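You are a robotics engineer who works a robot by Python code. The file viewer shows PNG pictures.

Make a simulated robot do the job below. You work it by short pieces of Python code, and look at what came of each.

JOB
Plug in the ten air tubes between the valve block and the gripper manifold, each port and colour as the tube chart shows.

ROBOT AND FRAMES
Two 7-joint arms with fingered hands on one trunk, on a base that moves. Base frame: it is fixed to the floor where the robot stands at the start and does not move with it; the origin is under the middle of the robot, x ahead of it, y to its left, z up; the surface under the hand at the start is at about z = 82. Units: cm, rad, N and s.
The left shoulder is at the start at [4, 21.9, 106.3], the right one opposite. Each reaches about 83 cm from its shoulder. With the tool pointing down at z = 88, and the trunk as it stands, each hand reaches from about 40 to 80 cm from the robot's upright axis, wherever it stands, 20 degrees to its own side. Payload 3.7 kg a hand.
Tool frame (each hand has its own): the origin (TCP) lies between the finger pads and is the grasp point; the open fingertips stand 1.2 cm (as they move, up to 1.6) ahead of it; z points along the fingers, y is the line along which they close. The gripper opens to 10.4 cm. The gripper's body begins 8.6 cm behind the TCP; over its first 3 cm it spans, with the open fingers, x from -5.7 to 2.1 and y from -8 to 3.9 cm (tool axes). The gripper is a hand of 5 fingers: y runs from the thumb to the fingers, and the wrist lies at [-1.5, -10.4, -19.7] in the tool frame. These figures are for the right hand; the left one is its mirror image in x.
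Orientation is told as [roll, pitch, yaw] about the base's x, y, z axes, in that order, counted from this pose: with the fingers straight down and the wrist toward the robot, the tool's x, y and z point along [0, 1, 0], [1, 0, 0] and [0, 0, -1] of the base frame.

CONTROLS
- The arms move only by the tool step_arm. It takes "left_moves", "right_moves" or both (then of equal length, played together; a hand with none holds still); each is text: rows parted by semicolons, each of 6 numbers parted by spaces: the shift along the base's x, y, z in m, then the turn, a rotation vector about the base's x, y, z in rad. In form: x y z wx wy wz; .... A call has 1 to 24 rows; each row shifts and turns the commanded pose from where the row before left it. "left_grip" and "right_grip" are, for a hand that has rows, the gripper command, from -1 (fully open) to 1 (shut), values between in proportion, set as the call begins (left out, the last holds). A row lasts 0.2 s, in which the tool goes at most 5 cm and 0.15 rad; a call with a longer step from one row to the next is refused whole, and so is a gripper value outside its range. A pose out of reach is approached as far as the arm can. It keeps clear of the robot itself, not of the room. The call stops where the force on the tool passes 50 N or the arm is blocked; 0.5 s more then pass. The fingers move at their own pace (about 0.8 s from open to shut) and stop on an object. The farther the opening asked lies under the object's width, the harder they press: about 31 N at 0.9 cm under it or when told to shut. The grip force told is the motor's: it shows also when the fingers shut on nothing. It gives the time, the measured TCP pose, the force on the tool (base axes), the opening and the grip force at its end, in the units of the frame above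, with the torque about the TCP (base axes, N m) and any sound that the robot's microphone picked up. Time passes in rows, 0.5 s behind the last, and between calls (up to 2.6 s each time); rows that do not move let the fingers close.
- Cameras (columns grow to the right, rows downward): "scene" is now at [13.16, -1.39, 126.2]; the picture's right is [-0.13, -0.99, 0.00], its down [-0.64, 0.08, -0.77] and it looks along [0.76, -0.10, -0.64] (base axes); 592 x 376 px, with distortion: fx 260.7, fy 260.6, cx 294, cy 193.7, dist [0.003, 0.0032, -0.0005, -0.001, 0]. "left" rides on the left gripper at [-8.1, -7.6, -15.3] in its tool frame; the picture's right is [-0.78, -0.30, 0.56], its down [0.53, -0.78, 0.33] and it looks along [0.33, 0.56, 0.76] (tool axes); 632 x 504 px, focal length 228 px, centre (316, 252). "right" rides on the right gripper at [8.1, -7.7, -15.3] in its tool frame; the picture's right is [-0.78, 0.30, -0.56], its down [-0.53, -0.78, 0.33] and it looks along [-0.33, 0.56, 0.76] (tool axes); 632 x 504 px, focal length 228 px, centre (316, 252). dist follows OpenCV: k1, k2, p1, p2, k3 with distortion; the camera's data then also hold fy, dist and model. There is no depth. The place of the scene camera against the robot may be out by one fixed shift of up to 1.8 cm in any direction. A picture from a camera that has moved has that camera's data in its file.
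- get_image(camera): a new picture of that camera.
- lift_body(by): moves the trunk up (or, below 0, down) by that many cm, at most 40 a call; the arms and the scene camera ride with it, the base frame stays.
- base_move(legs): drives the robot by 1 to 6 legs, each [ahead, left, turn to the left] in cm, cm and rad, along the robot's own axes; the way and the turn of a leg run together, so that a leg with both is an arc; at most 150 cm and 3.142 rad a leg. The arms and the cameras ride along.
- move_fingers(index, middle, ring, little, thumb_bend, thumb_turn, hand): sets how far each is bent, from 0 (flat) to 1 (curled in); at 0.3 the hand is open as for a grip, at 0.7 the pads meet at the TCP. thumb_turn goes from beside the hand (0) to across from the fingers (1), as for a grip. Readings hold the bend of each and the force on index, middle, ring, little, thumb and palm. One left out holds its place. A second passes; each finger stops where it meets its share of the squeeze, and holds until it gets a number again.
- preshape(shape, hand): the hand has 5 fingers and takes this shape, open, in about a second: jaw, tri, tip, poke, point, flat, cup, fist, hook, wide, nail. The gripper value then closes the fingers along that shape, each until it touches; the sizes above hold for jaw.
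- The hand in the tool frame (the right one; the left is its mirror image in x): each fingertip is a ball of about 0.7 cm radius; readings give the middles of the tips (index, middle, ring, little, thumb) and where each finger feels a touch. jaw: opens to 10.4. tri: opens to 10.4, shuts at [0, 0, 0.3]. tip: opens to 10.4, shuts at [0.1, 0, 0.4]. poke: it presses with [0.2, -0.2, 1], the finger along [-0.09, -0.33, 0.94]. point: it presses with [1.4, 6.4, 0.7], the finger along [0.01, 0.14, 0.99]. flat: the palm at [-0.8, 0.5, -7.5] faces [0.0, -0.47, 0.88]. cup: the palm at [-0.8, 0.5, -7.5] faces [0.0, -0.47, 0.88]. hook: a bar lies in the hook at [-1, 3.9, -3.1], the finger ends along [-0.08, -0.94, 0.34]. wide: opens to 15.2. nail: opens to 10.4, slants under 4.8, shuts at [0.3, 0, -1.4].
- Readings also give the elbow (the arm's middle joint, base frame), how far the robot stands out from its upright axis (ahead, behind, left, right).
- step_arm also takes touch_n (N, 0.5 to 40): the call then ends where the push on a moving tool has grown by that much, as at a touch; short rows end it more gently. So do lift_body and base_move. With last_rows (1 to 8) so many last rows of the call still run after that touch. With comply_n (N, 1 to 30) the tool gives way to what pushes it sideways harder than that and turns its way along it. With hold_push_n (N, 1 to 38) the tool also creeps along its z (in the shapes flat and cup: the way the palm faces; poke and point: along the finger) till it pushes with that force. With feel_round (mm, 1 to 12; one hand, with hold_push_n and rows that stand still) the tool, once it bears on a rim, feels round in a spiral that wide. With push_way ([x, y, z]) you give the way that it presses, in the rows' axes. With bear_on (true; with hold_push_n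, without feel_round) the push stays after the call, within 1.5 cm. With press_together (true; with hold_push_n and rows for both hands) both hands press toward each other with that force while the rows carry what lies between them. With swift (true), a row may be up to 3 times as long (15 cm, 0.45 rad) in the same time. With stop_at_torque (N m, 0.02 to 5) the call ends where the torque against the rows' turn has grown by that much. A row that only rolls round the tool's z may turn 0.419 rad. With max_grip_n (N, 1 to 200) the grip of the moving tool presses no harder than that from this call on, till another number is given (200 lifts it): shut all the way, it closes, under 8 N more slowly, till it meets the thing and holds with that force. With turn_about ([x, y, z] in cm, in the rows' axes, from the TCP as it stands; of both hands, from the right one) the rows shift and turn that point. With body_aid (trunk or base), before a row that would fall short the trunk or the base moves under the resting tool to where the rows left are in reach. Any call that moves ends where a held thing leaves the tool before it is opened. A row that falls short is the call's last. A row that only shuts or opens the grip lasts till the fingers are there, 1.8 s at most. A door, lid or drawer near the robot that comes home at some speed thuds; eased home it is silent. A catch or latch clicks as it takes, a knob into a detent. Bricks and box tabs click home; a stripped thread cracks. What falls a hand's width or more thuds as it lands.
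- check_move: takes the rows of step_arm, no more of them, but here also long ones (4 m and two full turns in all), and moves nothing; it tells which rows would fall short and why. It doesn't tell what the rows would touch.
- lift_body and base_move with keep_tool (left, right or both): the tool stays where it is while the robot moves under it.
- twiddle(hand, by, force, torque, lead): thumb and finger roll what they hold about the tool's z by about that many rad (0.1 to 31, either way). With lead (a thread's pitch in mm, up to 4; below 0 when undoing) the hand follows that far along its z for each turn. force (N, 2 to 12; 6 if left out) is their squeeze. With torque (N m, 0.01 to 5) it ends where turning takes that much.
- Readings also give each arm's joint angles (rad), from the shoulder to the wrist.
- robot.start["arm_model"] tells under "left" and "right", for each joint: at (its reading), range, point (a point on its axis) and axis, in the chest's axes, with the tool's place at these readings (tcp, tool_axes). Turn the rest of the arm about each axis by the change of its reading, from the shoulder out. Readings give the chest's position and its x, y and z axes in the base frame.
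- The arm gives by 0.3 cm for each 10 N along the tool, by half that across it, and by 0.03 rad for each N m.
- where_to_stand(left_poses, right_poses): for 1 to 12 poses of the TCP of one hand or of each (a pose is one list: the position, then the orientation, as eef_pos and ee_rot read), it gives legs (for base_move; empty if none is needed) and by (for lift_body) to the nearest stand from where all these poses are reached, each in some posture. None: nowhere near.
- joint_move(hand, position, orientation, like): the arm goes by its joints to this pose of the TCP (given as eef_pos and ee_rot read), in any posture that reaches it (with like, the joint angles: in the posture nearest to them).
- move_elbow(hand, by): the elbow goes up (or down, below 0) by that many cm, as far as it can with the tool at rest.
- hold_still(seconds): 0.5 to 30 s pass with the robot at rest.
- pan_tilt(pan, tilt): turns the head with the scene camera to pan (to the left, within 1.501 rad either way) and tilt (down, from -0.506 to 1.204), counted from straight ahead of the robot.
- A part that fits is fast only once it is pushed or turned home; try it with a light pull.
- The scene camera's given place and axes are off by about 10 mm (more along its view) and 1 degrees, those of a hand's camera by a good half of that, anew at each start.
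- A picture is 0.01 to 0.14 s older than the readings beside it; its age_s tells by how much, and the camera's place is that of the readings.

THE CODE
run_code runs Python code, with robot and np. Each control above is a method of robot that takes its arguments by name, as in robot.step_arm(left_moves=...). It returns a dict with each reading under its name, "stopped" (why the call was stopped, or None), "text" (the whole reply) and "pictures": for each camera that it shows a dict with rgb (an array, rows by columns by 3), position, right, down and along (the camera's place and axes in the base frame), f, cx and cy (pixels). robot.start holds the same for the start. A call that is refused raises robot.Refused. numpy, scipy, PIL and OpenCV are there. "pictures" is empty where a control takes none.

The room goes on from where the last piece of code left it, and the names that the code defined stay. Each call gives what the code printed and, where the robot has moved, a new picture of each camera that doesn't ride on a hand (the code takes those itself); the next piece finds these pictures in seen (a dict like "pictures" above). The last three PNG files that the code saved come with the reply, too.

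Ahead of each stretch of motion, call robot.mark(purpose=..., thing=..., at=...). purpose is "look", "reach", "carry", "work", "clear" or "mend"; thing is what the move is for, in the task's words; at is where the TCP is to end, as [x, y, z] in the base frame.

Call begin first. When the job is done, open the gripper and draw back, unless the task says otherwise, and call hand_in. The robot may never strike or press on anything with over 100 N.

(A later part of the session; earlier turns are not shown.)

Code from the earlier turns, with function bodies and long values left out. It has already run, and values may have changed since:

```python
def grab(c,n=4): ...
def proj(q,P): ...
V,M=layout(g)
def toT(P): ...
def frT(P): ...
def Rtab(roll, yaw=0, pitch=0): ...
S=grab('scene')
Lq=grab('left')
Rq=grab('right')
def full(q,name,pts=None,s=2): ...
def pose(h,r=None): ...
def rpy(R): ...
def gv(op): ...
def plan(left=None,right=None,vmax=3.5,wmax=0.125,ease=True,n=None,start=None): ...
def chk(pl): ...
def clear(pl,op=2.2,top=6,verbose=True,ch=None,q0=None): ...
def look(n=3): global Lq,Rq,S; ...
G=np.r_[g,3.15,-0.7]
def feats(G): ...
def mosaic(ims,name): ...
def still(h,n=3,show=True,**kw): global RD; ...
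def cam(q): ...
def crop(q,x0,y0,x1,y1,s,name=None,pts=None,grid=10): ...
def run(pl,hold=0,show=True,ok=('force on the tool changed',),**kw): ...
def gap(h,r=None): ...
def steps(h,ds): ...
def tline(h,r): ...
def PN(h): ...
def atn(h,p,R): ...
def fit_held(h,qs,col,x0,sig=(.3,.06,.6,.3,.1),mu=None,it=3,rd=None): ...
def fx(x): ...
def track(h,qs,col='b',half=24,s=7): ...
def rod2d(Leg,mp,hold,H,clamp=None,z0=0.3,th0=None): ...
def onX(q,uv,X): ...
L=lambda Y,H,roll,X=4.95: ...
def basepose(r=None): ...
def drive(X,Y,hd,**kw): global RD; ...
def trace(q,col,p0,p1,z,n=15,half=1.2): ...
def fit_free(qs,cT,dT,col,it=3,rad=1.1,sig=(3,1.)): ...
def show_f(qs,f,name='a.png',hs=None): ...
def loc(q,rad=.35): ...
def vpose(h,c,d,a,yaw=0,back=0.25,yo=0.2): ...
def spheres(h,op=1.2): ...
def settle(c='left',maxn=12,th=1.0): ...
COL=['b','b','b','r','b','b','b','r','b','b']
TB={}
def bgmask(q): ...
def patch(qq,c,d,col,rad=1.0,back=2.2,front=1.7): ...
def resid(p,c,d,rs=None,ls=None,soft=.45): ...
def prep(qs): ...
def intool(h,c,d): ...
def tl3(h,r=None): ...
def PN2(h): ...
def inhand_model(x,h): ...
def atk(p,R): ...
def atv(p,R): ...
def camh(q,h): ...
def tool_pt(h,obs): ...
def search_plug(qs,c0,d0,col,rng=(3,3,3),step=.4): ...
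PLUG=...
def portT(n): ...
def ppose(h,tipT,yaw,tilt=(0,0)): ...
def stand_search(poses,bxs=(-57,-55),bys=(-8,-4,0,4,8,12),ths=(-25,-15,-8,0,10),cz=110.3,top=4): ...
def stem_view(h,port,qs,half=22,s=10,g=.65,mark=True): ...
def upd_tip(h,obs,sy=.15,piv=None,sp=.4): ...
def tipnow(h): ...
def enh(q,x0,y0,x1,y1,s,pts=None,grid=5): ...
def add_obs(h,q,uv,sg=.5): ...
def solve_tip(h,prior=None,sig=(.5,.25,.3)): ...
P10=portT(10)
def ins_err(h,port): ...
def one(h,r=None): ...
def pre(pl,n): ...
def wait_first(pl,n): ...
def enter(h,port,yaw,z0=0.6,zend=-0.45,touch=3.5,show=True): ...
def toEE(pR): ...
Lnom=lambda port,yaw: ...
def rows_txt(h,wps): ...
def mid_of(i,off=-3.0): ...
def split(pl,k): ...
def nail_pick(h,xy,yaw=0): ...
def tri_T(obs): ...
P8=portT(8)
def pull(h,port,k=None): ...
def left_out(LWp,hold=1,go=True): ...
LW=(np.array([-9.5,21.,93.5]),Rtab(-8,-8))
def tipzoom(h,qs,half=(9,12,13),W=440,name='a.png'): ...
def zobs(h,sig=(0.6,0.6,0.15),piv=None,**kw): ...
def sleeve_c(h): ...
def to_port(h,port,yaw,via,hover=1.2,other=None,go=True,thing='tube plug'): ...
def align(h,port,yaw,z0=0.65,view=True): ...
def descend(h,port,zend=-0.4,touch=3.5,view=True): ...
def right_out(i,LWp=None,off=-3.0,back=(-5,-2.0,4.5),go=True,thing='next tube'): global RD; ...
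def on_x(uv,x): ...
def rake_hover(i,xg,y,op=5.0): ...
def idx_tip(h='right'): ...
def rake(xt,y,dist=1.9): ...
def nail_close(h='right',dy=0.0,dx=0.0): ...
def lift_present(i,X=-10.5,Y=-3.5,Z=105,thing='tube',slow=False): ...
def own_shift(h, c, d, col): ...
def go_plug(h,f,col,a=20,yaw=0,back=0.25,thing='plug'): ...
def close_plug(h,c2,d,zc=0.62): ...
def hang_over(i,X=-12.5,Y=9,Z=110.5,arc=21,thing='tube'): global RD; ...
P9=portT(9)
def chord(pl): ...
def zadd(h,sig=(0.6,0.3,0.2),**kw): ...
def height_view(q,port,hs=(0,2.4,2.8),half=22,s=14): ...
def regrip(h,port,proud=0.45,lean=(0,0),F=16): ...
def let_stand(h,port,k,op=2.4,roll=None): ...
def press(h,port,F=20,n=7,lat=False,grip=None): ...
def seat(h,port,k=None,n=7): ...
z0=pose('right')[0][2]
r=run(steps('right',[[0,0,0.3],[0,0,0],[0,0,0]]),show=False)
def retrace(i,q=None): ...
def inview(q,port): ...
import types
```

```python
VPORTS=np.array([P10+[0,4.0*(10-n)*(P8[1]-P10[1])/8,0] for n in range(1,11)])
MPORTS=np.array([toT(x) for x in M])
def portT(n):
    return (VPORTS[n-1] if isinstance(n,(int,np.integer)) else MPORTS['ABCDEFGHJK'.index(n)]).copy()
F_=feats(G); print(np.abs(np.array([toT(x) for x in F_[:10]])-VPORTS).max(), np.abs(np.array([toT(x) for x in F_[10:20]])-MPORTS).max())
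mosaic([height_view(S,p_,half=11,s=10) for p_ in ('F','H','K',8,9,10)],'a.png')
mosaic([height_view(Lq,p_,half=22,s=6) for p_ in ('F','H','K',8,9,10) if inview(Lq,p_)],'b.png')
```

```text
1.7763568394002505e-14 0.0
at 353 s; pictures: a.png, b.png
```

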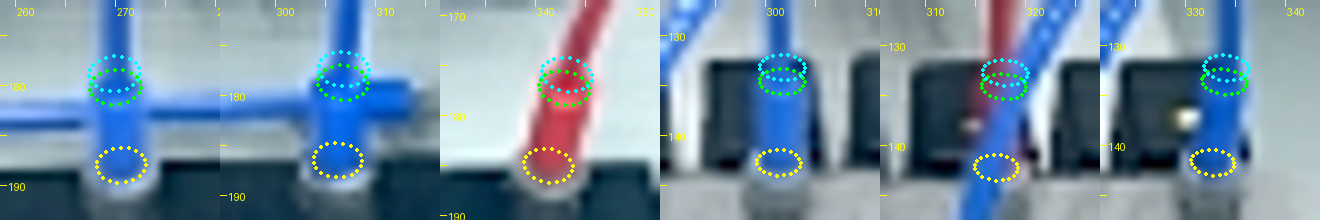

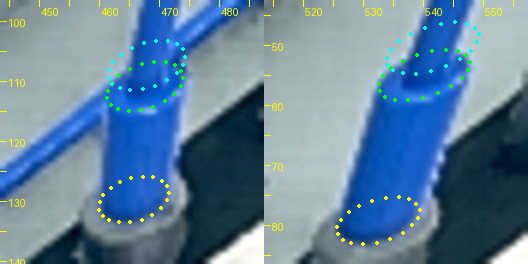

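```python
def lift_check(i,thing):
    robot.mark(purpose='carry',thing=thing+', lifted so its plugs hang',at=list(frT(atn('right',[-10.5,-3.5,105],Rtab(5,0,10))[0])))
    r=run(steps('right',[[0,0,0.6],[0,0,0.9],[0,0,1.4],[0,0,1.6]]),show=False)
    q=grab('right',2); a=q['rgb'][282:290,302:310].reshape(-1,3).astype(float); b=q['rgb'][293:303,330:338].reshape(-1,3).astype(float)
    def frac(a): 
        return np.mean(a[:,2]>1.5*a[:,0]+8) if COL[i]=='b' else np.mean(a[:,0]>1.25*a[:,2]+5)
    print('tube beside the nails: %.2f %.2f'%(frac(a),frac(b)))
    crop(q,240,220,380,360,4,'c.png')
    return frac(a)>0.25 and frac(b)>0.1
r=nail_pick('right',[-22.87,-3.0])
if lift_check(6,'blue tube for 7-J'):
    f=lift_present(6,thing='blue tube for 7-J')
```

```text
err [-0.01  0.01 -0.01] op 2.3
t355.7 right p [-22.87  -3.41  81.3 ] F [0.2, 0.2, 0.5] mean None ff [0.6, 0.1, 0.1, 0.0, 0.0, 0.0] stop stopped in row 5 (right hand): the force on the tool changed {}
t357.6 right p [-22.9   -3.4   81.34] F [-0.7, 0.9, 1.7] mean [-0.08, 0.03, 1.65] ff [1.7, 0.0, 0.0, 0.1, 0.1, 0.0] stop  {}
t357.6 gf 7.2 ff [1.7, 0.0, 0.0, 0.1, 0.1, 0.0] tips [[0.41, 0.31, -1.31], [-0.73, -0.29, -5.36], [0.34, -1.34, -1.44]] touch [[0.7, 0.74, -0.58]]
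tube beside the nails: 0.78 0.56
rows 10 [((4.4, 'tip2', 0), ('r', 'table')), ((9.2, 'fa3', 0), ('r', 'stack')), ((11.2, 'cam/cam', 7), 'LR')] LR (11.2, 'cam/cam', 7) {'left': array([0.  , 0.23]), 'right': array([0.  , 0.24])}
t361.8 right p [-10.58  -3.71 103.46] F [0.4, -0.2, -0.3] mean [0.35, -0.04, -0.76] ff [0.1, 0.1, 0.1, 0.0, 0.0, 0.0] stop  {}
(array([-11.98,   8.29,  88.96]), np.float64(5.126181014805908))
(array([-12.1 ,   8.29,  87.72]), array([-0.08,  0.44, -0.9 ]), 0.06677431906008441)
at 365 s; pictures: scene, c.png, a.png
```

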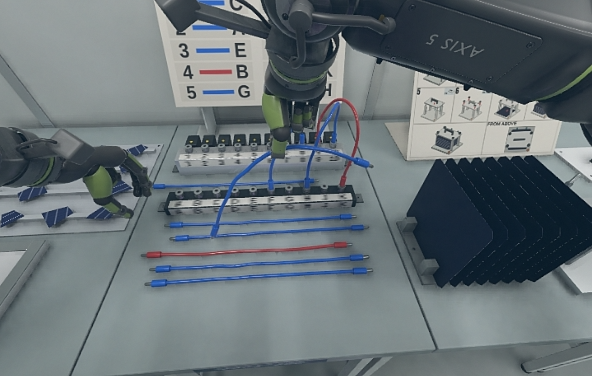

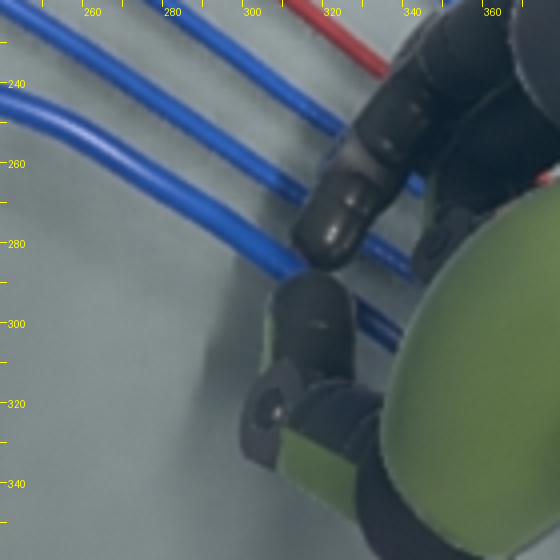

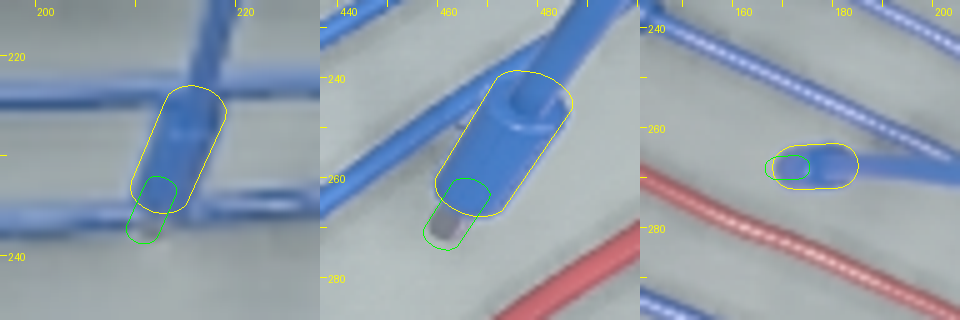

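```python
c,d=f[0],f[1]
for a,yaw in [(20,0),(22,-6),(25,-8),(22,5)]:
    gp=vpose('left',c,d,a,yaw=yaw,back=0.6,yo=0.1)
    pre_=(gp[0]+gp[1][:,0]*3.0,gp[1])
    pl=plan(left=[pre_,gp],vmax=2.5)
    print(a,yaw,gp[0],rpy(gp[1]))
    clear(pl,op=3.5,top=3); chk(pl)
```

```text
20 0 [-12.12   7.99  88.61] [6.14 3.93 1.93]
rows 8 [((1.5, 'cam/tip2', 8), 'LR'), ((5.3, 'mdip', 8), ('l', 'table')), ((6.7, 'itip', 8), ('l', 'man'))] LR (1.5, 'cam/tip2', 8) {'left': array([0.  , 0.12]), 'right': array([0.  , 0.53])}
22 -6 [-12.11   8.01  88.62] [ 3.7   6.31 -2.97]
rows 8 [((1.9, 'cam/tip2', 8), 'LR'), ((5.2, 'mdip', 8), ('l', 'table')), ((6.5, 'mdip', 5), ('l', 'man'))] LR (1.9, 'cam/tip2', 8) {'left': array([0.  , 0.16]), 'right': array([0.  , 0.53])}
25 -8 [-12.11   8.03  88.62] [ 0.51  7.09 -4.63]
rows 8 [((2.3, 'cam/tip2', 8), 'LR'), ((5.1, 'mdip', 8), ('l', 'table')), ((6.2, 'mdip', 5), ('l', 'man'))] LR (2.3, 'cam/tip2', 8) {'left': array([0.  , 0.17]), 'right': array([0.  , 0.53])}
22 5 [-12.13   8.    88.61] [4.35 1.95 5.96]
rows 8 [((1.3, 'cam/tip2', 8), 'LR'), ((5.3, 'mdip', 8), ('l', 'table')), ((6.7, 'itip', 8), ('l', 'man'))] LR (1.3, 'cam/tip2', 8) {'left': array([0. , 0.1]), 'right': array([0.  , 0.53])}
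at 365 s; pictures: scene
```

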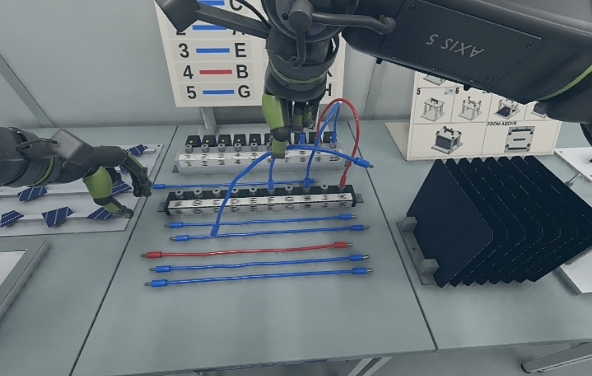

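```python
c2,d2=go_plug('left',f,'b',a=20,yaw=-7,back=0.55,thing='left plug of the blue tube for 7-J')
```

```text
[-12.12   7.94  88.57] [ 5.61  6.7  -3.8 ]
rows 8 [((1.8, 'cam/tip2', 8), 'LR'), ((5.1, 'mdip', 8), ('l', 'table')), ((6.5, 'mdip', 5), ('l', 'man'))] LR (1.8, 'cam/tip2', 8) {'left': array([0.  , 0.16]), 'right': array([0.  , 0.53])}
t366.8 left p [-11.97   7.91  88.6 ] F [-1.1, 0.4, 0.3] mean None ff [0.0, 0.1, 0.0, 0.0, 0.0, 0.1] stop  {}
own cam shift px 3.4 2.2 score 0.97 tool [-0.2  -0.28  0.07]
centre [ 0.1  -0.33  0.99] dir [ 0.34 -0.    0.94]; axis at z=.35: [-0.14 -0.33], -0.68 from centre; a=20.1
at 367 s; pictures: scene, a.png
```

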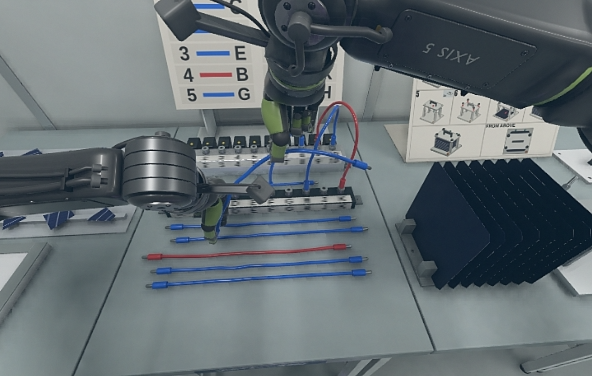

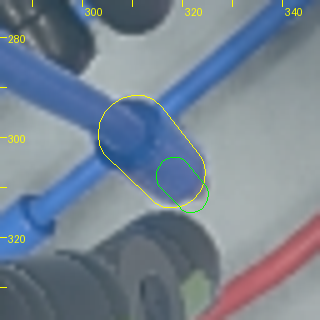

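```python
def marks(q,cs,d,half=14,s=16):
    from PIL import ImageDraw
    qc=cam(q); u=proj(qc,frT(cs[0]+d*0.6))[0]; x0,y0=int(u[0])-half,int(u[1])-half
    im=enh(q,x0,y0,x0+2*half,y0+2*half,s); dr=ImageDraw.Draw(im)
    e1=np.cross(d,[1,0,0]); e1/=np.linalg.norm(e1); e2=np.cross(d,e1)
    for c_,col in zip(cs,['yellow','red','lime']):
        for l,r_ in ((-1.2,.55),(1.2,.55),(2.3,.27)):
            for a in np.linspace(0,6.283,14):
                u=proj(qc,frT(c_+d*l+r_*(np.cos(a)*e1+np.sin(a)*e2)))[0]; X,Y=(u[0]-x0+.5)*s,(u[1]-y0+.5)*s
                dr.ellipse([X-1.5,Y-1.5,X+1.5,Y+1.5],fill=col)
    return im
mosaic([marks(S,[c,c2],d,14,16),marks(Lq,[c,c2],d,20,11)]+([marks(Rq,[c,c2],d,16,14)]),'a.png')
```

```text
at 367 s; pictures: a.png
```

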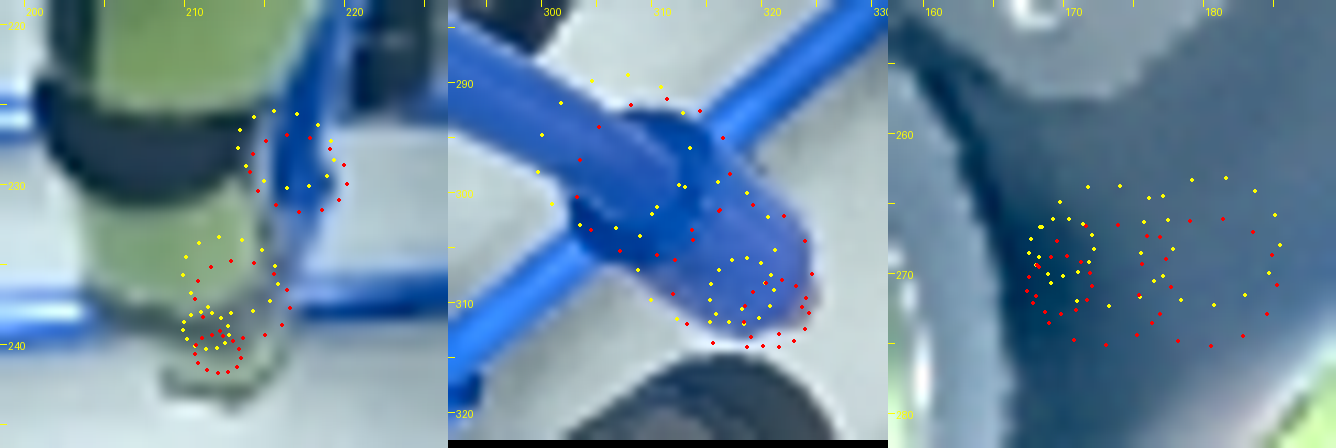

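```python
close_plug('left',c2,d2,zc=0.92)
```

```text
shift [-0.18 -0.43  0.07]
t369.5 gf 8.9 ff [3.2, 5.9, 0.0, 0.0, 7.4, 0.0] tips [[-0.89, 0.48, 0.48], [0.86, 0.93, 0.45], [0.04, -0.9, 0.28]] touch [[-0.42, 0.22, 0.28], [0.61, 0.59, 0.46], [0.08, -0.34, 0.29]]
scene x0,y0 208 233 s 24 offX 0 pred [217.  242.1] -> picture [228. 231.]
right x0,y0 162 261 s 15 offX 432 pred [175.7 275.5] -> picture [645. 225.]
left x0,y0 305 282 s 10 offX 852 pred [327.4 304.3] -> picture [1081.  228.]
at 370 s; pictures: scene, a.png
```

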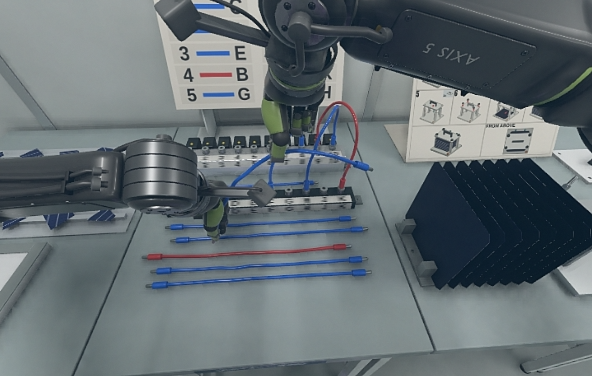

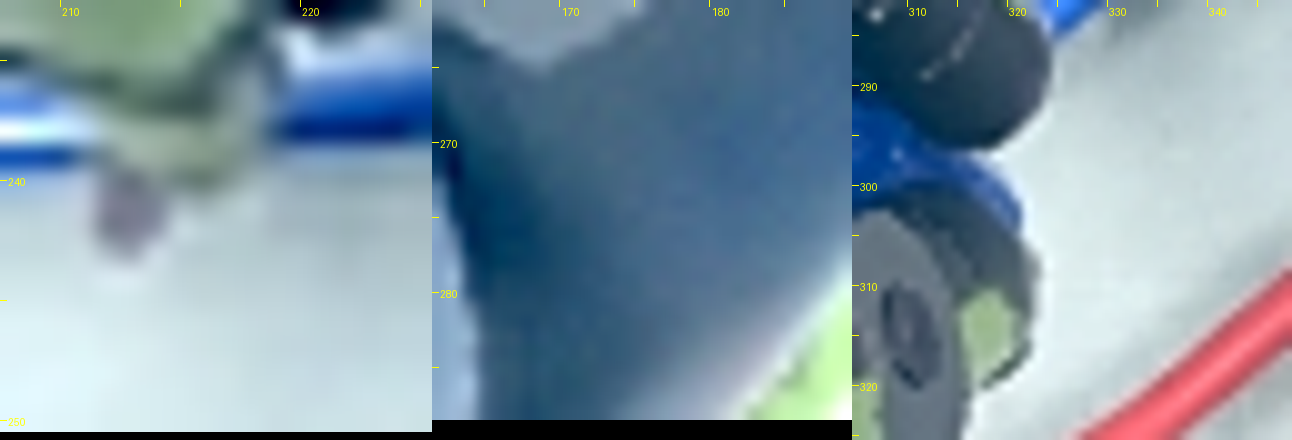

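```python
X,Y,Z=-12.5,9,110.5
p,R=pose('left')
pl=plan(left=[(np.array([(p[0]+X)/2,Y+3,(p[2]+Z)/2]),Rtab(3,0)),(np.array([X,Y,Z]),Rtab(0,0))],right=[atk([X+0.3,Y-15.6,Z-6.2],Rtab(45))],vmax=3.0)
o=clear(pl,op=1,top=2); print(o); print(chord(pl))
```

```text
rows 32 [((3.1, 'cam/tip2', 0), 'LR'), ((5.2, 'mdip', 0), ('l', 'table'))] LR (3.1, 'cam/tip2', 0) {'left': array([0.  , 0.13]), 'right': array([43.  ,  0.03])}
({('l', 'valve'): (18.3, 'mpip', 0), ('l', 'vports'): (20.6, 'mpip', 0), ('l', 'sol'): (23.3, 'mpip', 0), ('l', 'man'): (7.9, 'idip', 0), ('l', 'mports'): (9.1, 'mpip', 0), ('l', 'chart'): (28.9, 'rmcp', 0), ('l', 'stack'): (26.9, 'cam', 0), ('l', 'stackfoot'): (29.3, 'cam', 0), ('l', 'table'): (5.2, 'mdip', 0), ('l', 'solar'): (18.9, 'lpip', 4), ('r', 'valve'): (24.3, 'ipip', 0), ('r', 'vports'): (24.9, 'ipip', 0), ('r', 'sol'): (27.2, 'ipip', 0), ('r', 'man'): (20.3, 'itip', 0), ('r', 'mports'): (19.8, 'idip', 0), ('r', 'chart'): (21.3, 'ipip', 12), ('r', 'stack'): (15.4, 'elbow', 0), ('r', 'stackfoot'): (27.5, 'lpip', 0), ('r', 'table'): (9.0, 'itip', 0), ('r', 'solar'): (37.6, 'itip', 0), 'LR': (3.1, 'cam/tip2', 0)}, {'left': array([ 2.34,  0.9 , -1.68,  2.16,  1.6 , -1.61,  1.39]), 'right': array([ 2.51,  0.67, -1.1 ,  0.33, -1.55,  1.88, -2.84])})
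[19. 20. 23. 25. 28. 31. 34. 37. 40. 42. 45. 48. 51. 53. 56. 58. 61. 63. 66. 68. 71. 73. 76. 78. 80. 83. 85. 87. 90. 92. 94. 96. 97.]
at 370 s; pictures: none, as the robot has not moved
```

```python
import dis,builtins
def gl(code):
    s={i.argval for i in dis.get_instructions(code) if i.opname=='LOAD_GLOBAL'}
    for c_ in code.co_consts:
        if isinstance(c_,types.CodeType): s|=gl(c_)
    return s
use={}
for n,fn in list(globals().items()):
    if isinstance(fn,types.FunctionType) and fn.__globals__ is globals():
        for g in gl(fn.__code__):
            if g in globals() and not callable(globals()[g]) and not isinstance(globals()[g],types.ModuleType): use.setdefault(g,[]).append(n)
for g,v in sorted(use.items()):
    x=globals()[g]; s=(np.round(x,2).tolist() if isinstance(x,np.ndarray) and x.size<=4 else (x if isinstance(x,(int,float,str)) else type(x).__name__))
    print(g,s,v[:5])
```

```text
AMn dict ['fk', 'ik', 'test']
BOX dict ['clear']
COL list ['right_out', 'lift_present', 'hang_over', 'retrace', 'lift_check']
G ndarray ['detect', 'BA', 'loc']
L0 dict ['res0']
LOG list ['still', '_run']
LS 2.4 ['sil', 'fit_lying', 'plug_draw']
LST 1.3 ['plug_draw']
LT 33.6 ['rod2d']
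Lc dict ['t2']
Lq dict ['look', 'to_port', 'align', 'descend', 'right_out']
MPORTS ndarray ['portT']
MT dict ['detect', 'BA', 'cam', 'toolcam', 'fit_held']
NSEG 20 ['rod2d']
OBS dict ['add_obs', 'solve_tip', 'zobs', 'close_plug']
OT [68.9, 6.93, 0.0] ['toT', 'frT']
PIN [0.0, 0.0, 0.38] ['at']
PK [-0.0, -18.0, 85.78] ['atk']
PLUG dict ['ppose', 'stem_view', 'upd_tip', 'tipnow', 'solve_tip']
R0 ndarray ['res0']
RD dict ['pose', 'spheres', 'chest', 'clear', 'look']
RS 0.55 ['sil', 'fit_lying', 'plug_draw']
RT ndarray ['toT', 'frT', 'pose', 'rows', 'brief']
RTB 0.3 ['sil']
RZ0 ndarray ['Rtab', 'pose', 'rpy']
Rc dict ['t2']
Rq dict ['look', 'to_port', 'align', 'descend', 'right_out']
S dict ['look', 'to_port', 'align', 'descend', 'right_out']
S0 dict ['res0']
SN list ['clear']
TB dict ['bgmask', 'mid_of', 'retrace']
TH 0.1384736426645287 ['BA', 'basepose', 'drive', 'toEE', 'rows_txt']
TIPOBS list ['BA']
USED set ['bgmask', 'lift_present']
VPORTS ndarray ['portT']
XH dict ['track']
ZM dict ['tipzoom', 'zobs', 'zadd']
ZT 82.03 ['L', 'bgmask']
_an ndarray ['cyl2d', 'plug_draw']
_g ndarray ['find_port']
_r ndarray ['find_port']
ims list ['track']
lL ndarray ['res0']
lM ndarray ['res0']
lR ndarray ['res0']
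lV ndarray ['res0']
rL ndarray ['res0']
rM ndarray ['res0']
rR ndarray ['res0']
rV ndarray ['res0']
robot Robot ['grab', 'brief', 'chk', 'still', '_run']
sL ndarray ['res0']
sM ndarray ['res0']
sR ndarray ['res0']
sV ndarray ['res0']
tc dict ['XY']
at 370 s; pictures: none, as the robot has not moved
```

```python
PK=np.array([0.3,-0.4,-1.0]); print(atk([-13,-6.6,104.3],Rtab(45))[0])
_run0=run if '_run0' not in globals() else _run0
def run(pl,*a,**kw):
    for h,v in pl.items():
        P_=np.array([x[0] for x in v])
        if P_[:,0].max()>16 or P_[:,0].min()<-33 or np.abs(P_[:,1]).max()>36 or P_[:,2].max()>132 or P_[:,2].min()<80.5 or len(v)>30:
            raise Exception('plan out of bounds for '+h)
    return _run0(pl,*a,**kw)
pl=plan(left=[(np.array([(p[0]+X)/2,Y+3,(p[2]+Z)/2]),Rtab(3,0)),(np.array([X,Y,Z]),Rtab(0,0))],right=[atk([X+0.3,Y-15.6,Z-6.2],Rtab(45))],vmax=3.0)
o=clear(pl,op=1,top=2); print(chord(pl))
```

```text
[-12.6   -6.11 103.38]
rows 10 [((3.1, 'cam/tip2', 0), 'LR'), ((5.2, 'mdip', 0), ('l', 'table'))] LR (3.1, 'cam/tip2', 0) {'left': array([0.  , 0.13]), 'right': array([0.  , 0.38])}
[19. 19. 19. 19. 19. 19. 19. 19. 19. 19. 19.]
at 370 s; pictures: none, as the robot has not moved
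```

```python
f=hang_over(6,arc=21,thing='blue tube for 7-J')
```

```text
rows 10 [((3.1, 'cam/tip2', 0), 'LR'), ((5.2, 'mdip', 0), ('l', 'table'))] LR (3.1, 'cam/tip2', 0) {'left': array([0.  , 0.13]), 'right': array([0.  , 0.38])}
t372.1 gf 7.7 ff [4.2, 6.6, 0.1, 0.1, 7.4, 0.0] tips [[-0.89, 0.48, 0.48], [0.86, 0.93, 0.45], [-0.05, -0.98, 0.27]] touch [[-0.48, 0.36, 0.09], [0.69, 0.57, 0.45], [0.09, -0.41, 0.37]]
rows 8 [((5.1, 'elbow', 0), ('r', 'stack')), ((8.9, 'cam/cam', 0), 'LR')] LR (8.9, 'cam/cam', 0) {'left': array([0.  , 0.32]), 'right': array([0.  , 0.36])}
t376.5 gf 12.4 ff [3.3, 7.5, 0.0, 0.0, 10.4, 0.0] tips [[-0.86, 0.43, 0.28], [0.88, 0.85, 0.42], [-0.22, -0.89, 0.31]] touch [[-0.64, 0.41, -0.02], [0.69, 0.61, 0.48], [-0.14, -0.3, 0.32]]
(array([-8.5, -8.4, 90.3]), np.float64(6.661727043314467))
(array([-8.69, -8.29, 91.04]), array([-0.04, -0.21, -0.98]), 0.0890810668971837)
scene x0,y0 160 132 s 15 offX 0 pred [174.  145.5] -> picture [218. 211.]
left x0,y0 308 286 s 12 offX 420 pred [325.6 303.9] -> picture [637. 221.]
at 377 s; pictures: scene, a.png, b.png
```

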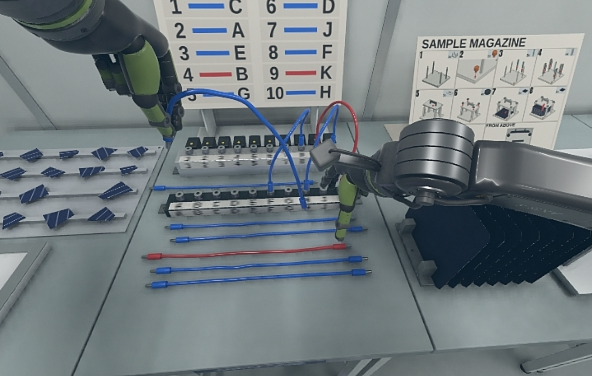

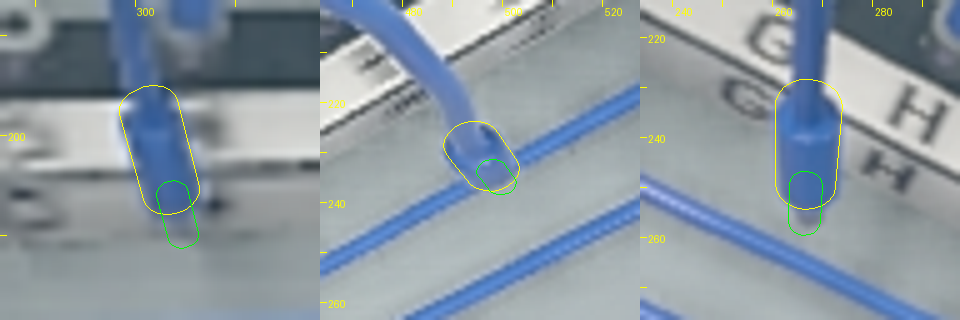

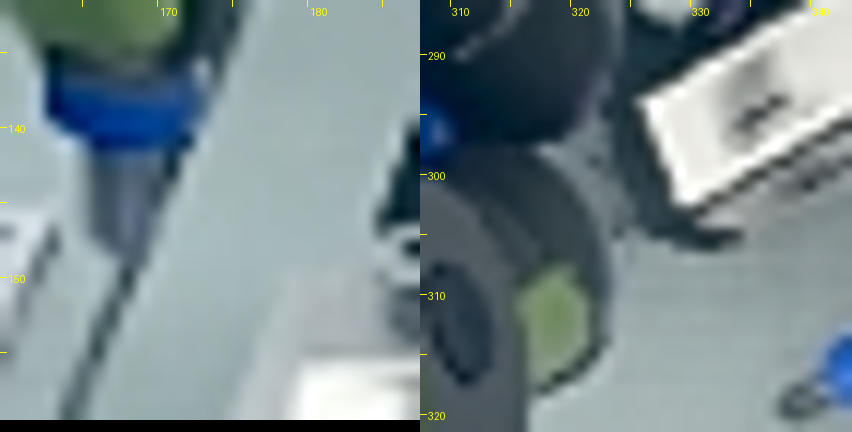

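```python
PLUG['left']['tip']=np.array([0.9,0.1,3.2])
zobs('left',sig=(0.6,0.3,0.3),scene=(125,222,0.5))
f=(f[0]+0.15*f[1],f[1],0)
c,d=f[0],f[1]
c2,d2=go_plug('right',f,'b',a=20,yaw=3,back=0.3,thing='right plug of the blue tube for 7-J')
mosaic([marks(S,[c,c2],d,14,16),marks(Rq,[c,c2],d,20,11),marks(Lq,[c,c2],d,16,14)],'b.png')
```

```text
left tip [0.95 0.01 3.32] sd [0.13 0.24 0.18] d [ 0.29 -0.1   0.95] res [ 0.  -0.1  0.1 -0.3  0.4] | world [-12.49  10.03 107.31]
[-8.77 -8.23 91.55] [7.85 2.7  2.42]
rows 4 [((5.7, 'fa2', 0), ('r', 'stack')), ((6.0, 'mdip', 2), ('r', 'man')), ((6.5, 'mdip', 2), ('r', 'mports'))] LR (8.7, 'ttip/cam', 4) {'left': array([0.  , 0.32]), 'right': array([0.  , 0.39])}
t378.9 right p [-8.83 -8.05 91.69] F [0.5, 0.0, -0.5] mean None ff [0.0, 0.0, 0.0, 0.1, 0.0, 0.1] stop  {}
own cam shift px 2.6 -5.0 score 1.07 tool [-0.07  0.51 -0.02]
centre [-0.45  0.66  0.72] dir [-0.34 -0.    0.94]; axis at z=.35: [-0.31  0.67], -0.40 from centre; a=19.8
at 379 s; pictures: scene, a.png, b.png
```

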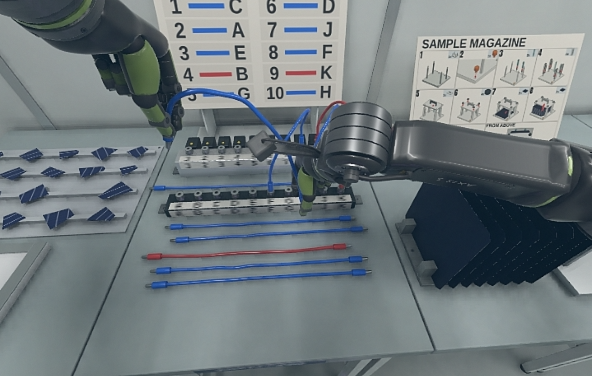

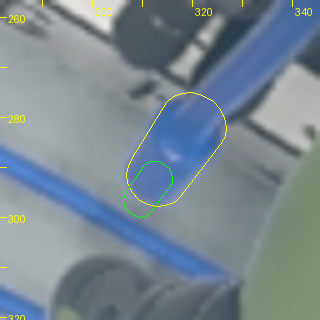

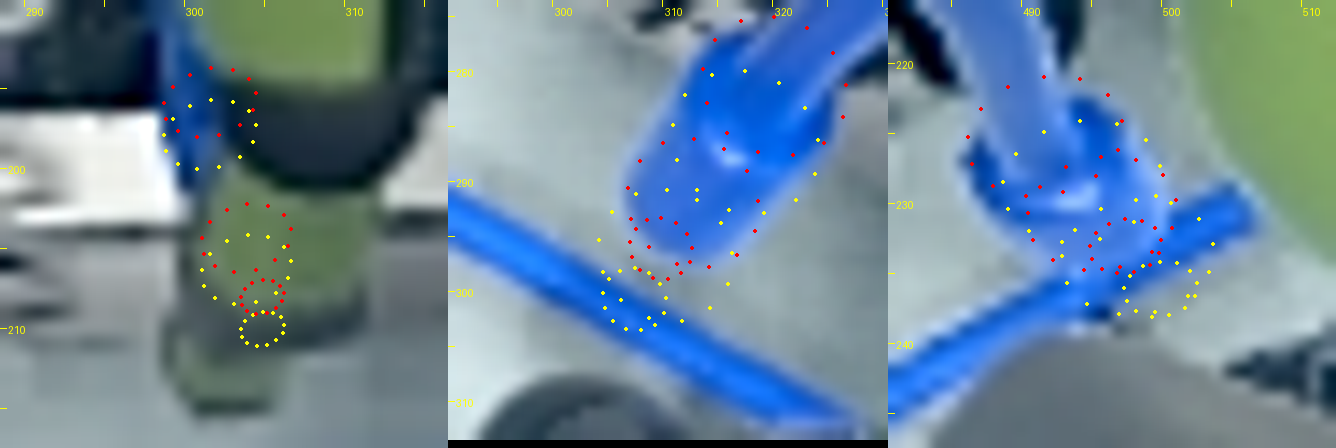

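```python
def ends(h,rear,front):
    A,ra=tri_T(rear); B,rb=tri_T(front); A,B=toT(A),toT(B)
    c_=(A+B)/2; d_=(B-A)/np.linalg.norm(B-A); print(np.round(ra,1),np.round(rb,1),'len %.2f'%np.linalg.norm(B-A)); print(intool(h,c_,d_))
    return c_,d_
c2,d2=ends('right',[(Rq,(318.7,282.3)),(Lq,(492.8,226.7))],[(Rq,(312.4,291)),(Lq,(495.7,230.3))])
mosaic([marks(S,[c2],d2,14,16),marks(Rq,[c2],d2,20,11),marks(Lq,[c2],d2,16,14)],'b.png')
```

```text
[0.6 0.4] [0.5 0.4] len 3.04
centre [-0.39  0.57  0.68] dir [-0.37  0.16  0.92]; axis at z=.35: [-0.25  0.51], -0.36 from centre; a=21.8
at 379 s; pictures: b.png
```

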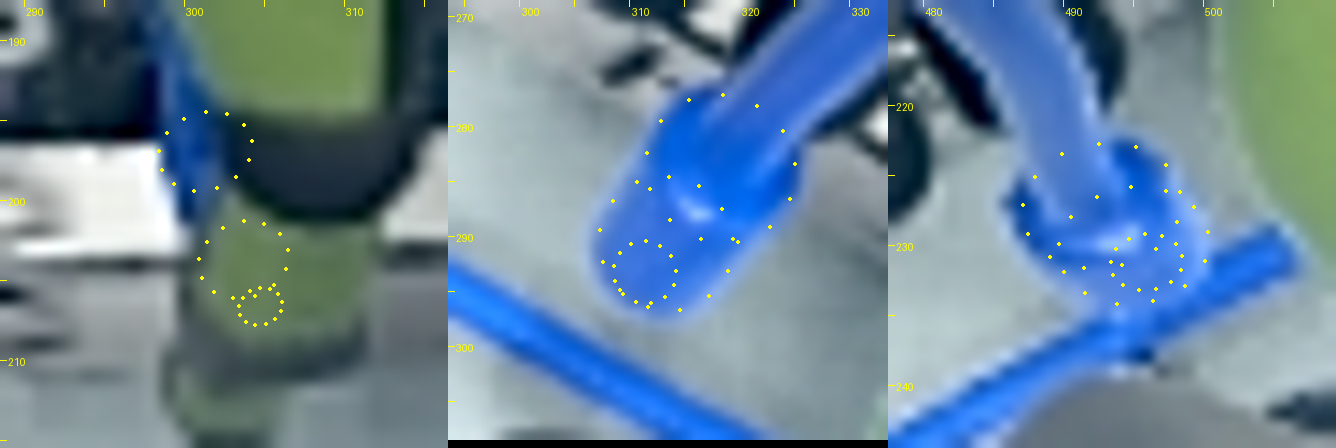

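```python
close_plug('right',c2,d2,zc=0.72); print(tl3('left'))
```

```text
shift [-0.17  0.4  -0.03]
t382.0 gf 8.6 ff [5.5, 1.9, 0.1, 0.0, 5.9, 0.0] tips [[0.95, 0.87, 0.44], [-0.98, -0.09, 0.12], [-0.01, -0.81, 0.21]] touch [[0.71, 0.56, 0.3], [-0.5, -0.16, 0.18], [-0.16, -0.27, 0.19]]
scene x0,y0 292 201 s 24 offX 0 pred [301.1 209.7] -> picture [231. 222.]
left x0,y0 478 224 s 15 offX 432 pred [492.4 237.8] -> picture [656. 214.]
right x0,y0 276 276 s 10 offX 852 pred [298.4 297.6] -> picture [1081.  221.]
t382.0 gf 12.6 ff [3.5, 7.7, 0.0, 0.0, 10.5, 0.0] tips [[-0.86, 0.43, 0.28], [0.88, 0.85, 0.42], [-0.22, -0.89, 0.31]] touch [[-0.61, 0.38, -0.05], [0.67, 0.6, 0.61], [-0.12, -0.29, 0.23]]
at 382 s; pictures: scene, a.png
```

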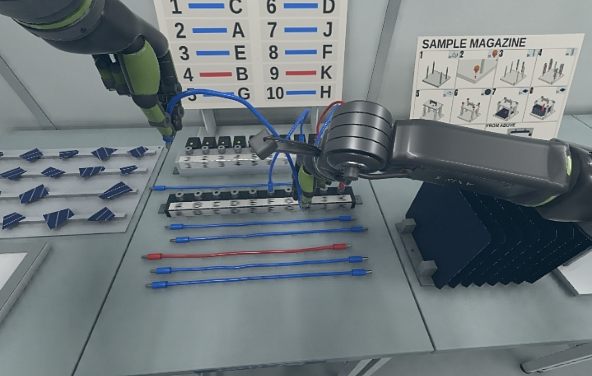

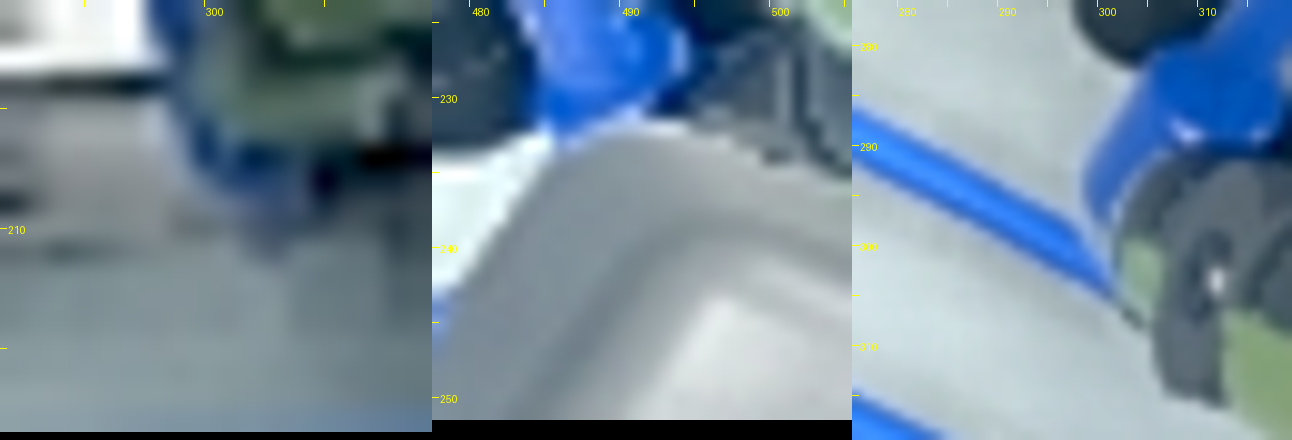

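```python
robot.mark(purpose='mend',thing='grip on the right plug of the blue tube for 7-J',at=list(frT(pose('right')[0])))
p,R=pose('right')
r=run(steps('right',[[0,0,0],R@np.array([0.15,-0.6,0])]),show=False,right_grip=gv(2.6))
settle('right'); look(2); prep([S,Lq,Rq]); c3=own_shift('right',c2,d2,'b'); print(intool('right',c3,d2))
r=still('right',4,show=False,max_grip_n=12,right_grip=gv(0.1)); print(tl3('right')); PLUG['right']['piv']=sleeve_c('right'); print(PLUG['right']['piv'])
look(3); prep([S,Lq,Rq]); tipzoom('right',[S,Lq,Rq],half=(9,14,22))
```

```text
own cam shift px -5.0 -3.0 score 1.18 tool [0.46 0.08 0.17]
centre [0.1  0.73 0.8 ] dir [-0.37  0.16  0.92]; axis at z=.35: [0.28 0.65], -0.49 from centre; a=21.9
t386.5 gf 11.7 ff [7.4, 5.2, 0.1, 0.0, 9.6, 0.0] tips [[0.96, 0.7, 0.43], [-0.91, 0.46, 0.25], [0.06, -1.01, 0.32]] touch [[0.64, 0.37, 0.32], [-0.49, 0.36, 0.84], [0.01, -0.54, 0.35]]
[0.07 0.08 0.5 ]
scene x0,y0 291 203 s 24 offX 0 pred [300.1 212. ] -> picture [229. 228.]
left x0,y0 479 228 s 15 offX 432 pred [493.3 241.9] -> picture [653. 216.]
right x0,y0 275 274 s 10 offX 852 pred [296.9 296.5] -> picture [1076.  230.]
at 387 s; pictures: scene, a.png
```

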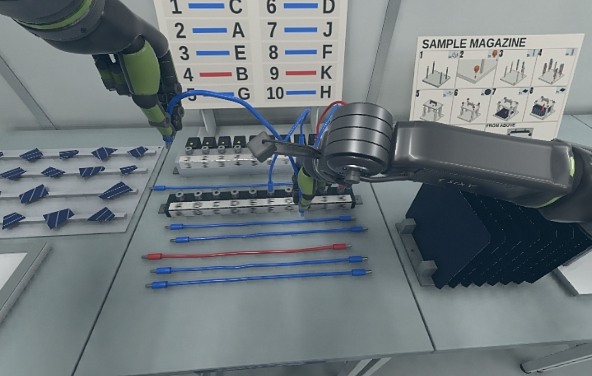

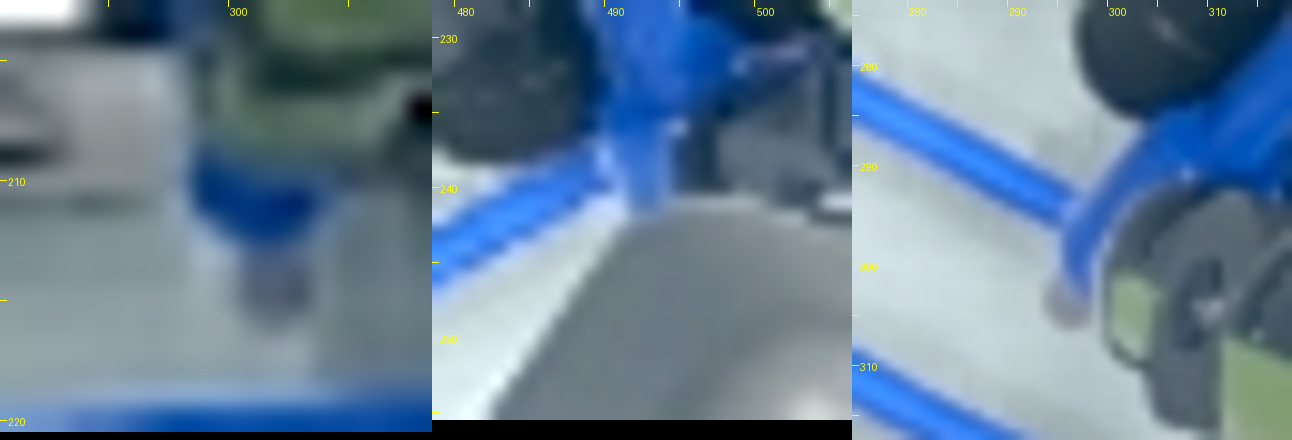

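```python
zobs('right',sig=(0.6,0.6,0.4),scene=(275,293,0.4),right=(1076,296,0.5))
MP=(np.array([-3.,11,96]),Rtab(-8,-35))
RWt=(np.array([-8.5,-13.5,91.7]),Rtab(12,-12))
pl=plan(left=[MP],right=[RWt]); clear(pl,top=3); chk(pl); print(chord(pl))
```

```text
right tip [-0.52 -0.43  3.49] sd [0.08 0.1  0.18] d [-0.19 -0.17  0.97] res [-0.3 -0.   0.1  0.  -0.5 -0.9  0.5] | world [-9.48 -8.16 88.13]
rows 7 [((5.4, 'elbow', 0), ('r', 'stack')), ((6.8, 'mdip', 0), ('r', 'man')), ((7.3, 'mdip', 6), ('r', 'mports'))] LR (8.6, 'ttip/cam', 0) {'left': array([0.  , 0.32]), 'right': array([0.  , 0.48])}
[26. 26. 25. 25. 25. 25. 26. 27.]
at 387 s; pictures: scene
```

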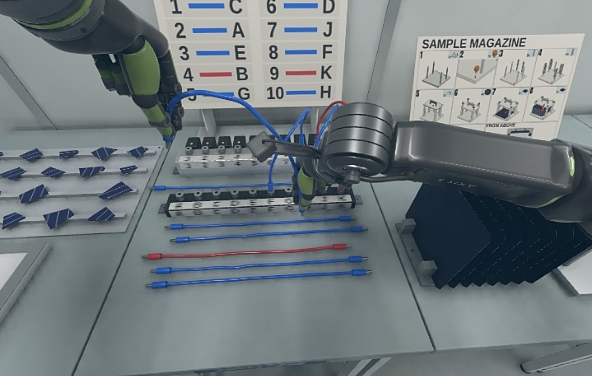

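```python
for P_ in ([-5,9,100],[-4,8,101],[-3,7,100],[-6,9,99]):
    MP=(np.array(P_,float),Rtab(-8,-35)); tip=MP[0]+MP[1]@PLUG['left']['tip']
    pl=plan(left=[MP]); print(P_,proj(cam(Rq),frT(tip)),proj(cam(S),frT(tip)),chord(pl)[-1],end=' '); clear(pl,top=1)
```

```text
[-5, 9, 100] [[122.42  55.66]] [[203.39 169.07]] 20.0 rows 7 [((8.6, 'ttip/cam', 0), 'LR')] LR (8.6, 'ttip/cam', 0) {'left': array([0.  , 0.32]), 'right': array([0.  , 0.59])}
[-4, 8, 101] [[149.73  43.38]] [[208.66 160.96]] 20.0 rows 7 [((8.6, 'tip2/cam', 1), 'LR')] LR (8.6, 'tip2/cam', 1) {'left': array([0.  , 0.32]), 'right': array([0.  , 0.59])}
[-3, 7, 100] [[179.41  67.76]] [[216.22 161.5 ]] 19.0 rows 7 [((7.9, 'cam/cam', 6), 'LR')] LR (7.9, 'cam/cam', 6) {'left': array([0.  , 0.32]), 'right': array([0.  , 0.59])}
[-6, 9, 99] [[113.12  79.53]] [[203.81 176.97]] 20.0 rows 7 [((8.4, 'cam/cam', 6), 'LR')] LR (8.4, 'cam/cam', 6) {'left': array([0.  , 0.32]), 'right': array([0.  , 0.59])}
at 387 s; pictures: none, as the robot has not moved
```

```python
MP=(np.array([-5.,9,100]),Rtab(-8,-35))
robot.mark(purpose='carry',thing='blue tube plug to valve port 7',at=list(frT(ppose('left',portT(7)+[0,0,1],-35)[0])))
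r=run(plan(left=[MP]),show=False); print(tl3('left')); print(tl3('right'))
look(3); prep([S,Lq,Rq]); tipzoom('left',[S,Rq,Lq],half=(10,18,13))
```

```text
t388.4 gf 12.0 ff [3.4, 9.5, 0.1, 0.0, 9.7, 0.1] tips [[-0.79, 0.3, 0.24], [0.88, 0.85, 0.42], [-0.28, -0.72, 0.24]] touch [[-0.49, 0.32, 0.09], [0.53, 0.79, 0.46], [-0.17, -0.28, 0.33]]
t388.4 gf 13.0 ff [9.2, 6.2, 0.0, 0.0, 9.4, 0.0] tips [[1.01, 0.81, 0.52], [-0.85, 0.1, 0.24], [0.02, -0.93, 0.2]] touch [[0.69, 0.46, 0.41], [-0.36, -0.07, 0.6], [0.0, -0.41, 0.32]]
scene x0,y0 194 160 s 22 offX 0 pred [203.9 170.2] -> picture [230. 236.]
right x0,y0 105 38 s 12 offX 440 pred [123.   55.7] -> picture [662. 219.]
left x0,y0 307 297 s 16 offX 872 pred [320.1 309.7] -> picture [1090.  211.]
at 392 s; pictures: scene, a.png
```

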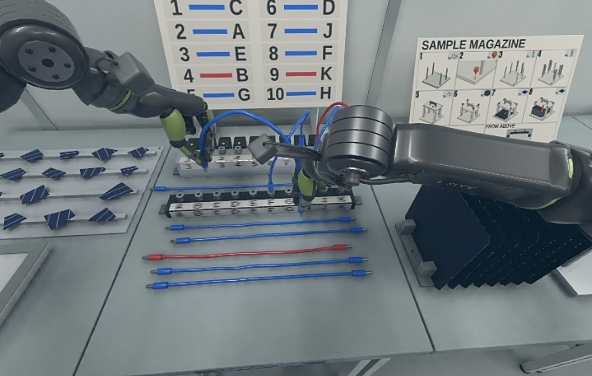

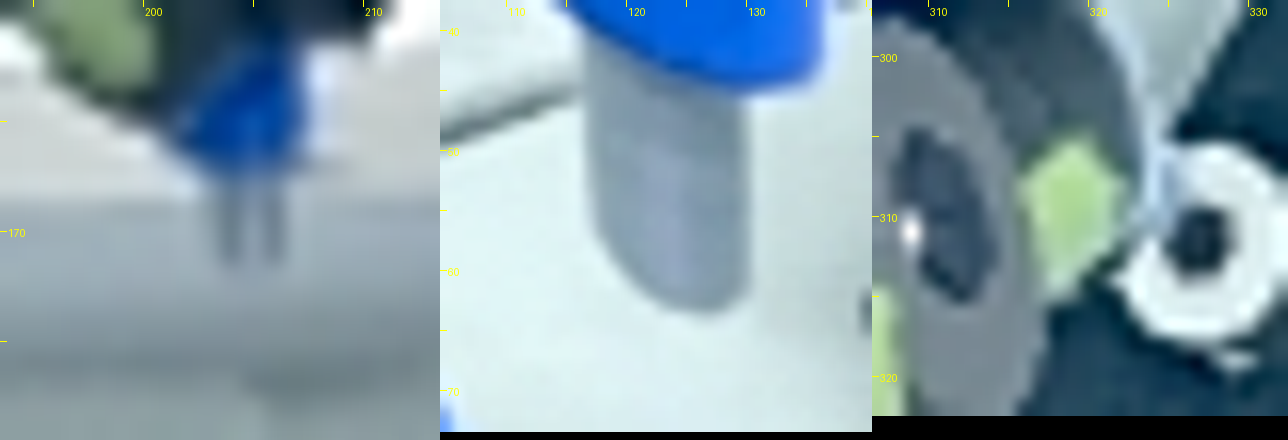

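```python
zobs('left',sig=(0.6,0.6,0.4),scene=(252,238,0.4),right=(668,235,0.7))
P7=portT(7)
pL=ppose('left',P7+[0,0,1.1],-30)
via=[(np.array([5,1,103.]),Rtab(-10,-33)),(pL[0]+[-0.5,0.5,7],pL[1])]
RWt=(np.array([-8.5,-14,91.7]),Rtab(12,-12))
rv=[(np.array([-8,-11,97.]),Rtab(10,-4)),RWt]
pl=to_port('left',7,-30,via,hover=1.1,other=rv,go=False); print(chord(pl))
```

```text
left tip [ 0.63 -0.03  3.22] sd [0.16 0.04 0.09] d [ 0.18 -0.11  0.98] res [-0.2  0.1  0.1 -0.  -0.5 -0.1 -0.2] | world [-4.84  9.18 96.63]
pose [12.7  -5.87 92.73] [-10.34  -6.28 -29.43]
rows 11 [((3.1, 'ttip', 11), ('l', 'vports')), ((3.4, 'lmcp', 10), ('l', 'chart')), ((3.7, 'mdip', 11), ('l', 'sol'))] LR (8.1, 'cam/cam', 3) {'left': array([0.  , 0.54]), 'right': array([0.  , 0.48])}
[20. 20. 19. 19. 19. 20. 21. 22. 23. 23. 23. 23.]
at 395 s; pictures: scene
```

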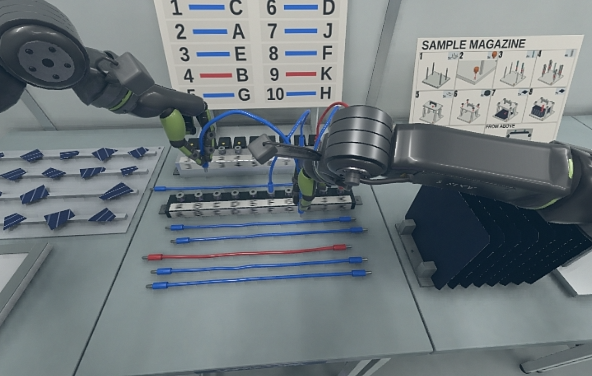

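```python
r=to_port('left',7,-30,via,hover=1.1,other=rv,thing='blue tube plug')
full(Rq,'b.png',s=2)
```

```text
pose [12.7  -5.87 92.73] [-10.34  -6.28 -29.43]
rows 11 [((3.1, 'ttip', 11), ('l', 'vports')), ((3.4, 'lmcp', 10), ('l', 'chart')), ((3.7, 'mdip', 11), ('l', 'sol'))] LR (8.1, 'cam/cam', 3) {'left': array([0.  , 0.54]), 'right': array([0.  , 0.48])}
t401.7 left p [12.62 -5.87 92.73] F [-1.2, -0.4, 0.3] mean None ff [2.5, 6.9, 0.0, 0.0, 6.6, 0.1] stop  {}
t401.7 gf 8.4 ff [2.5, 6.9, 0.0, 0.0, 6.6, 0.1] tips [[-0.82, 0.2, 0.27], [0.91, 1.01, 0.47], [-0.23, -0.58, 0.19]] touch [[-0.62, 0.18, 0.09], [0.46, 0.72, 0.52], [-0.18, -0.06, 0.26]]
t401.7 gf 11.7 ff [8.8, 5.9, 0.0, 0.1, 9.4, 0.1] tips [[1.01, 0.81, 0.52], [-0.85, 0.1, 0.24], [0.02, -0.93, 0.2]] touch [[0.7, 0.49, 0.45], [-0.36, 0.09, 0.56], [0.02, -0.37, 0.28]]
err [-0.09 -0.    1.1 ]
scene x0,y0 276 133 s 24 offX 0 pred [284.8 141.6] -> picture [224. 217.]
right x0,y0 257 110 s 18 offX 432 pred [269.4 121.9] -> picture [664. 224.]
left x0,y0 309 296 s 16 offX 864 pred [322.1 308.5] -> picture [1081.  209.]
at 403 s; pictures: scene, a.png, b.png
```

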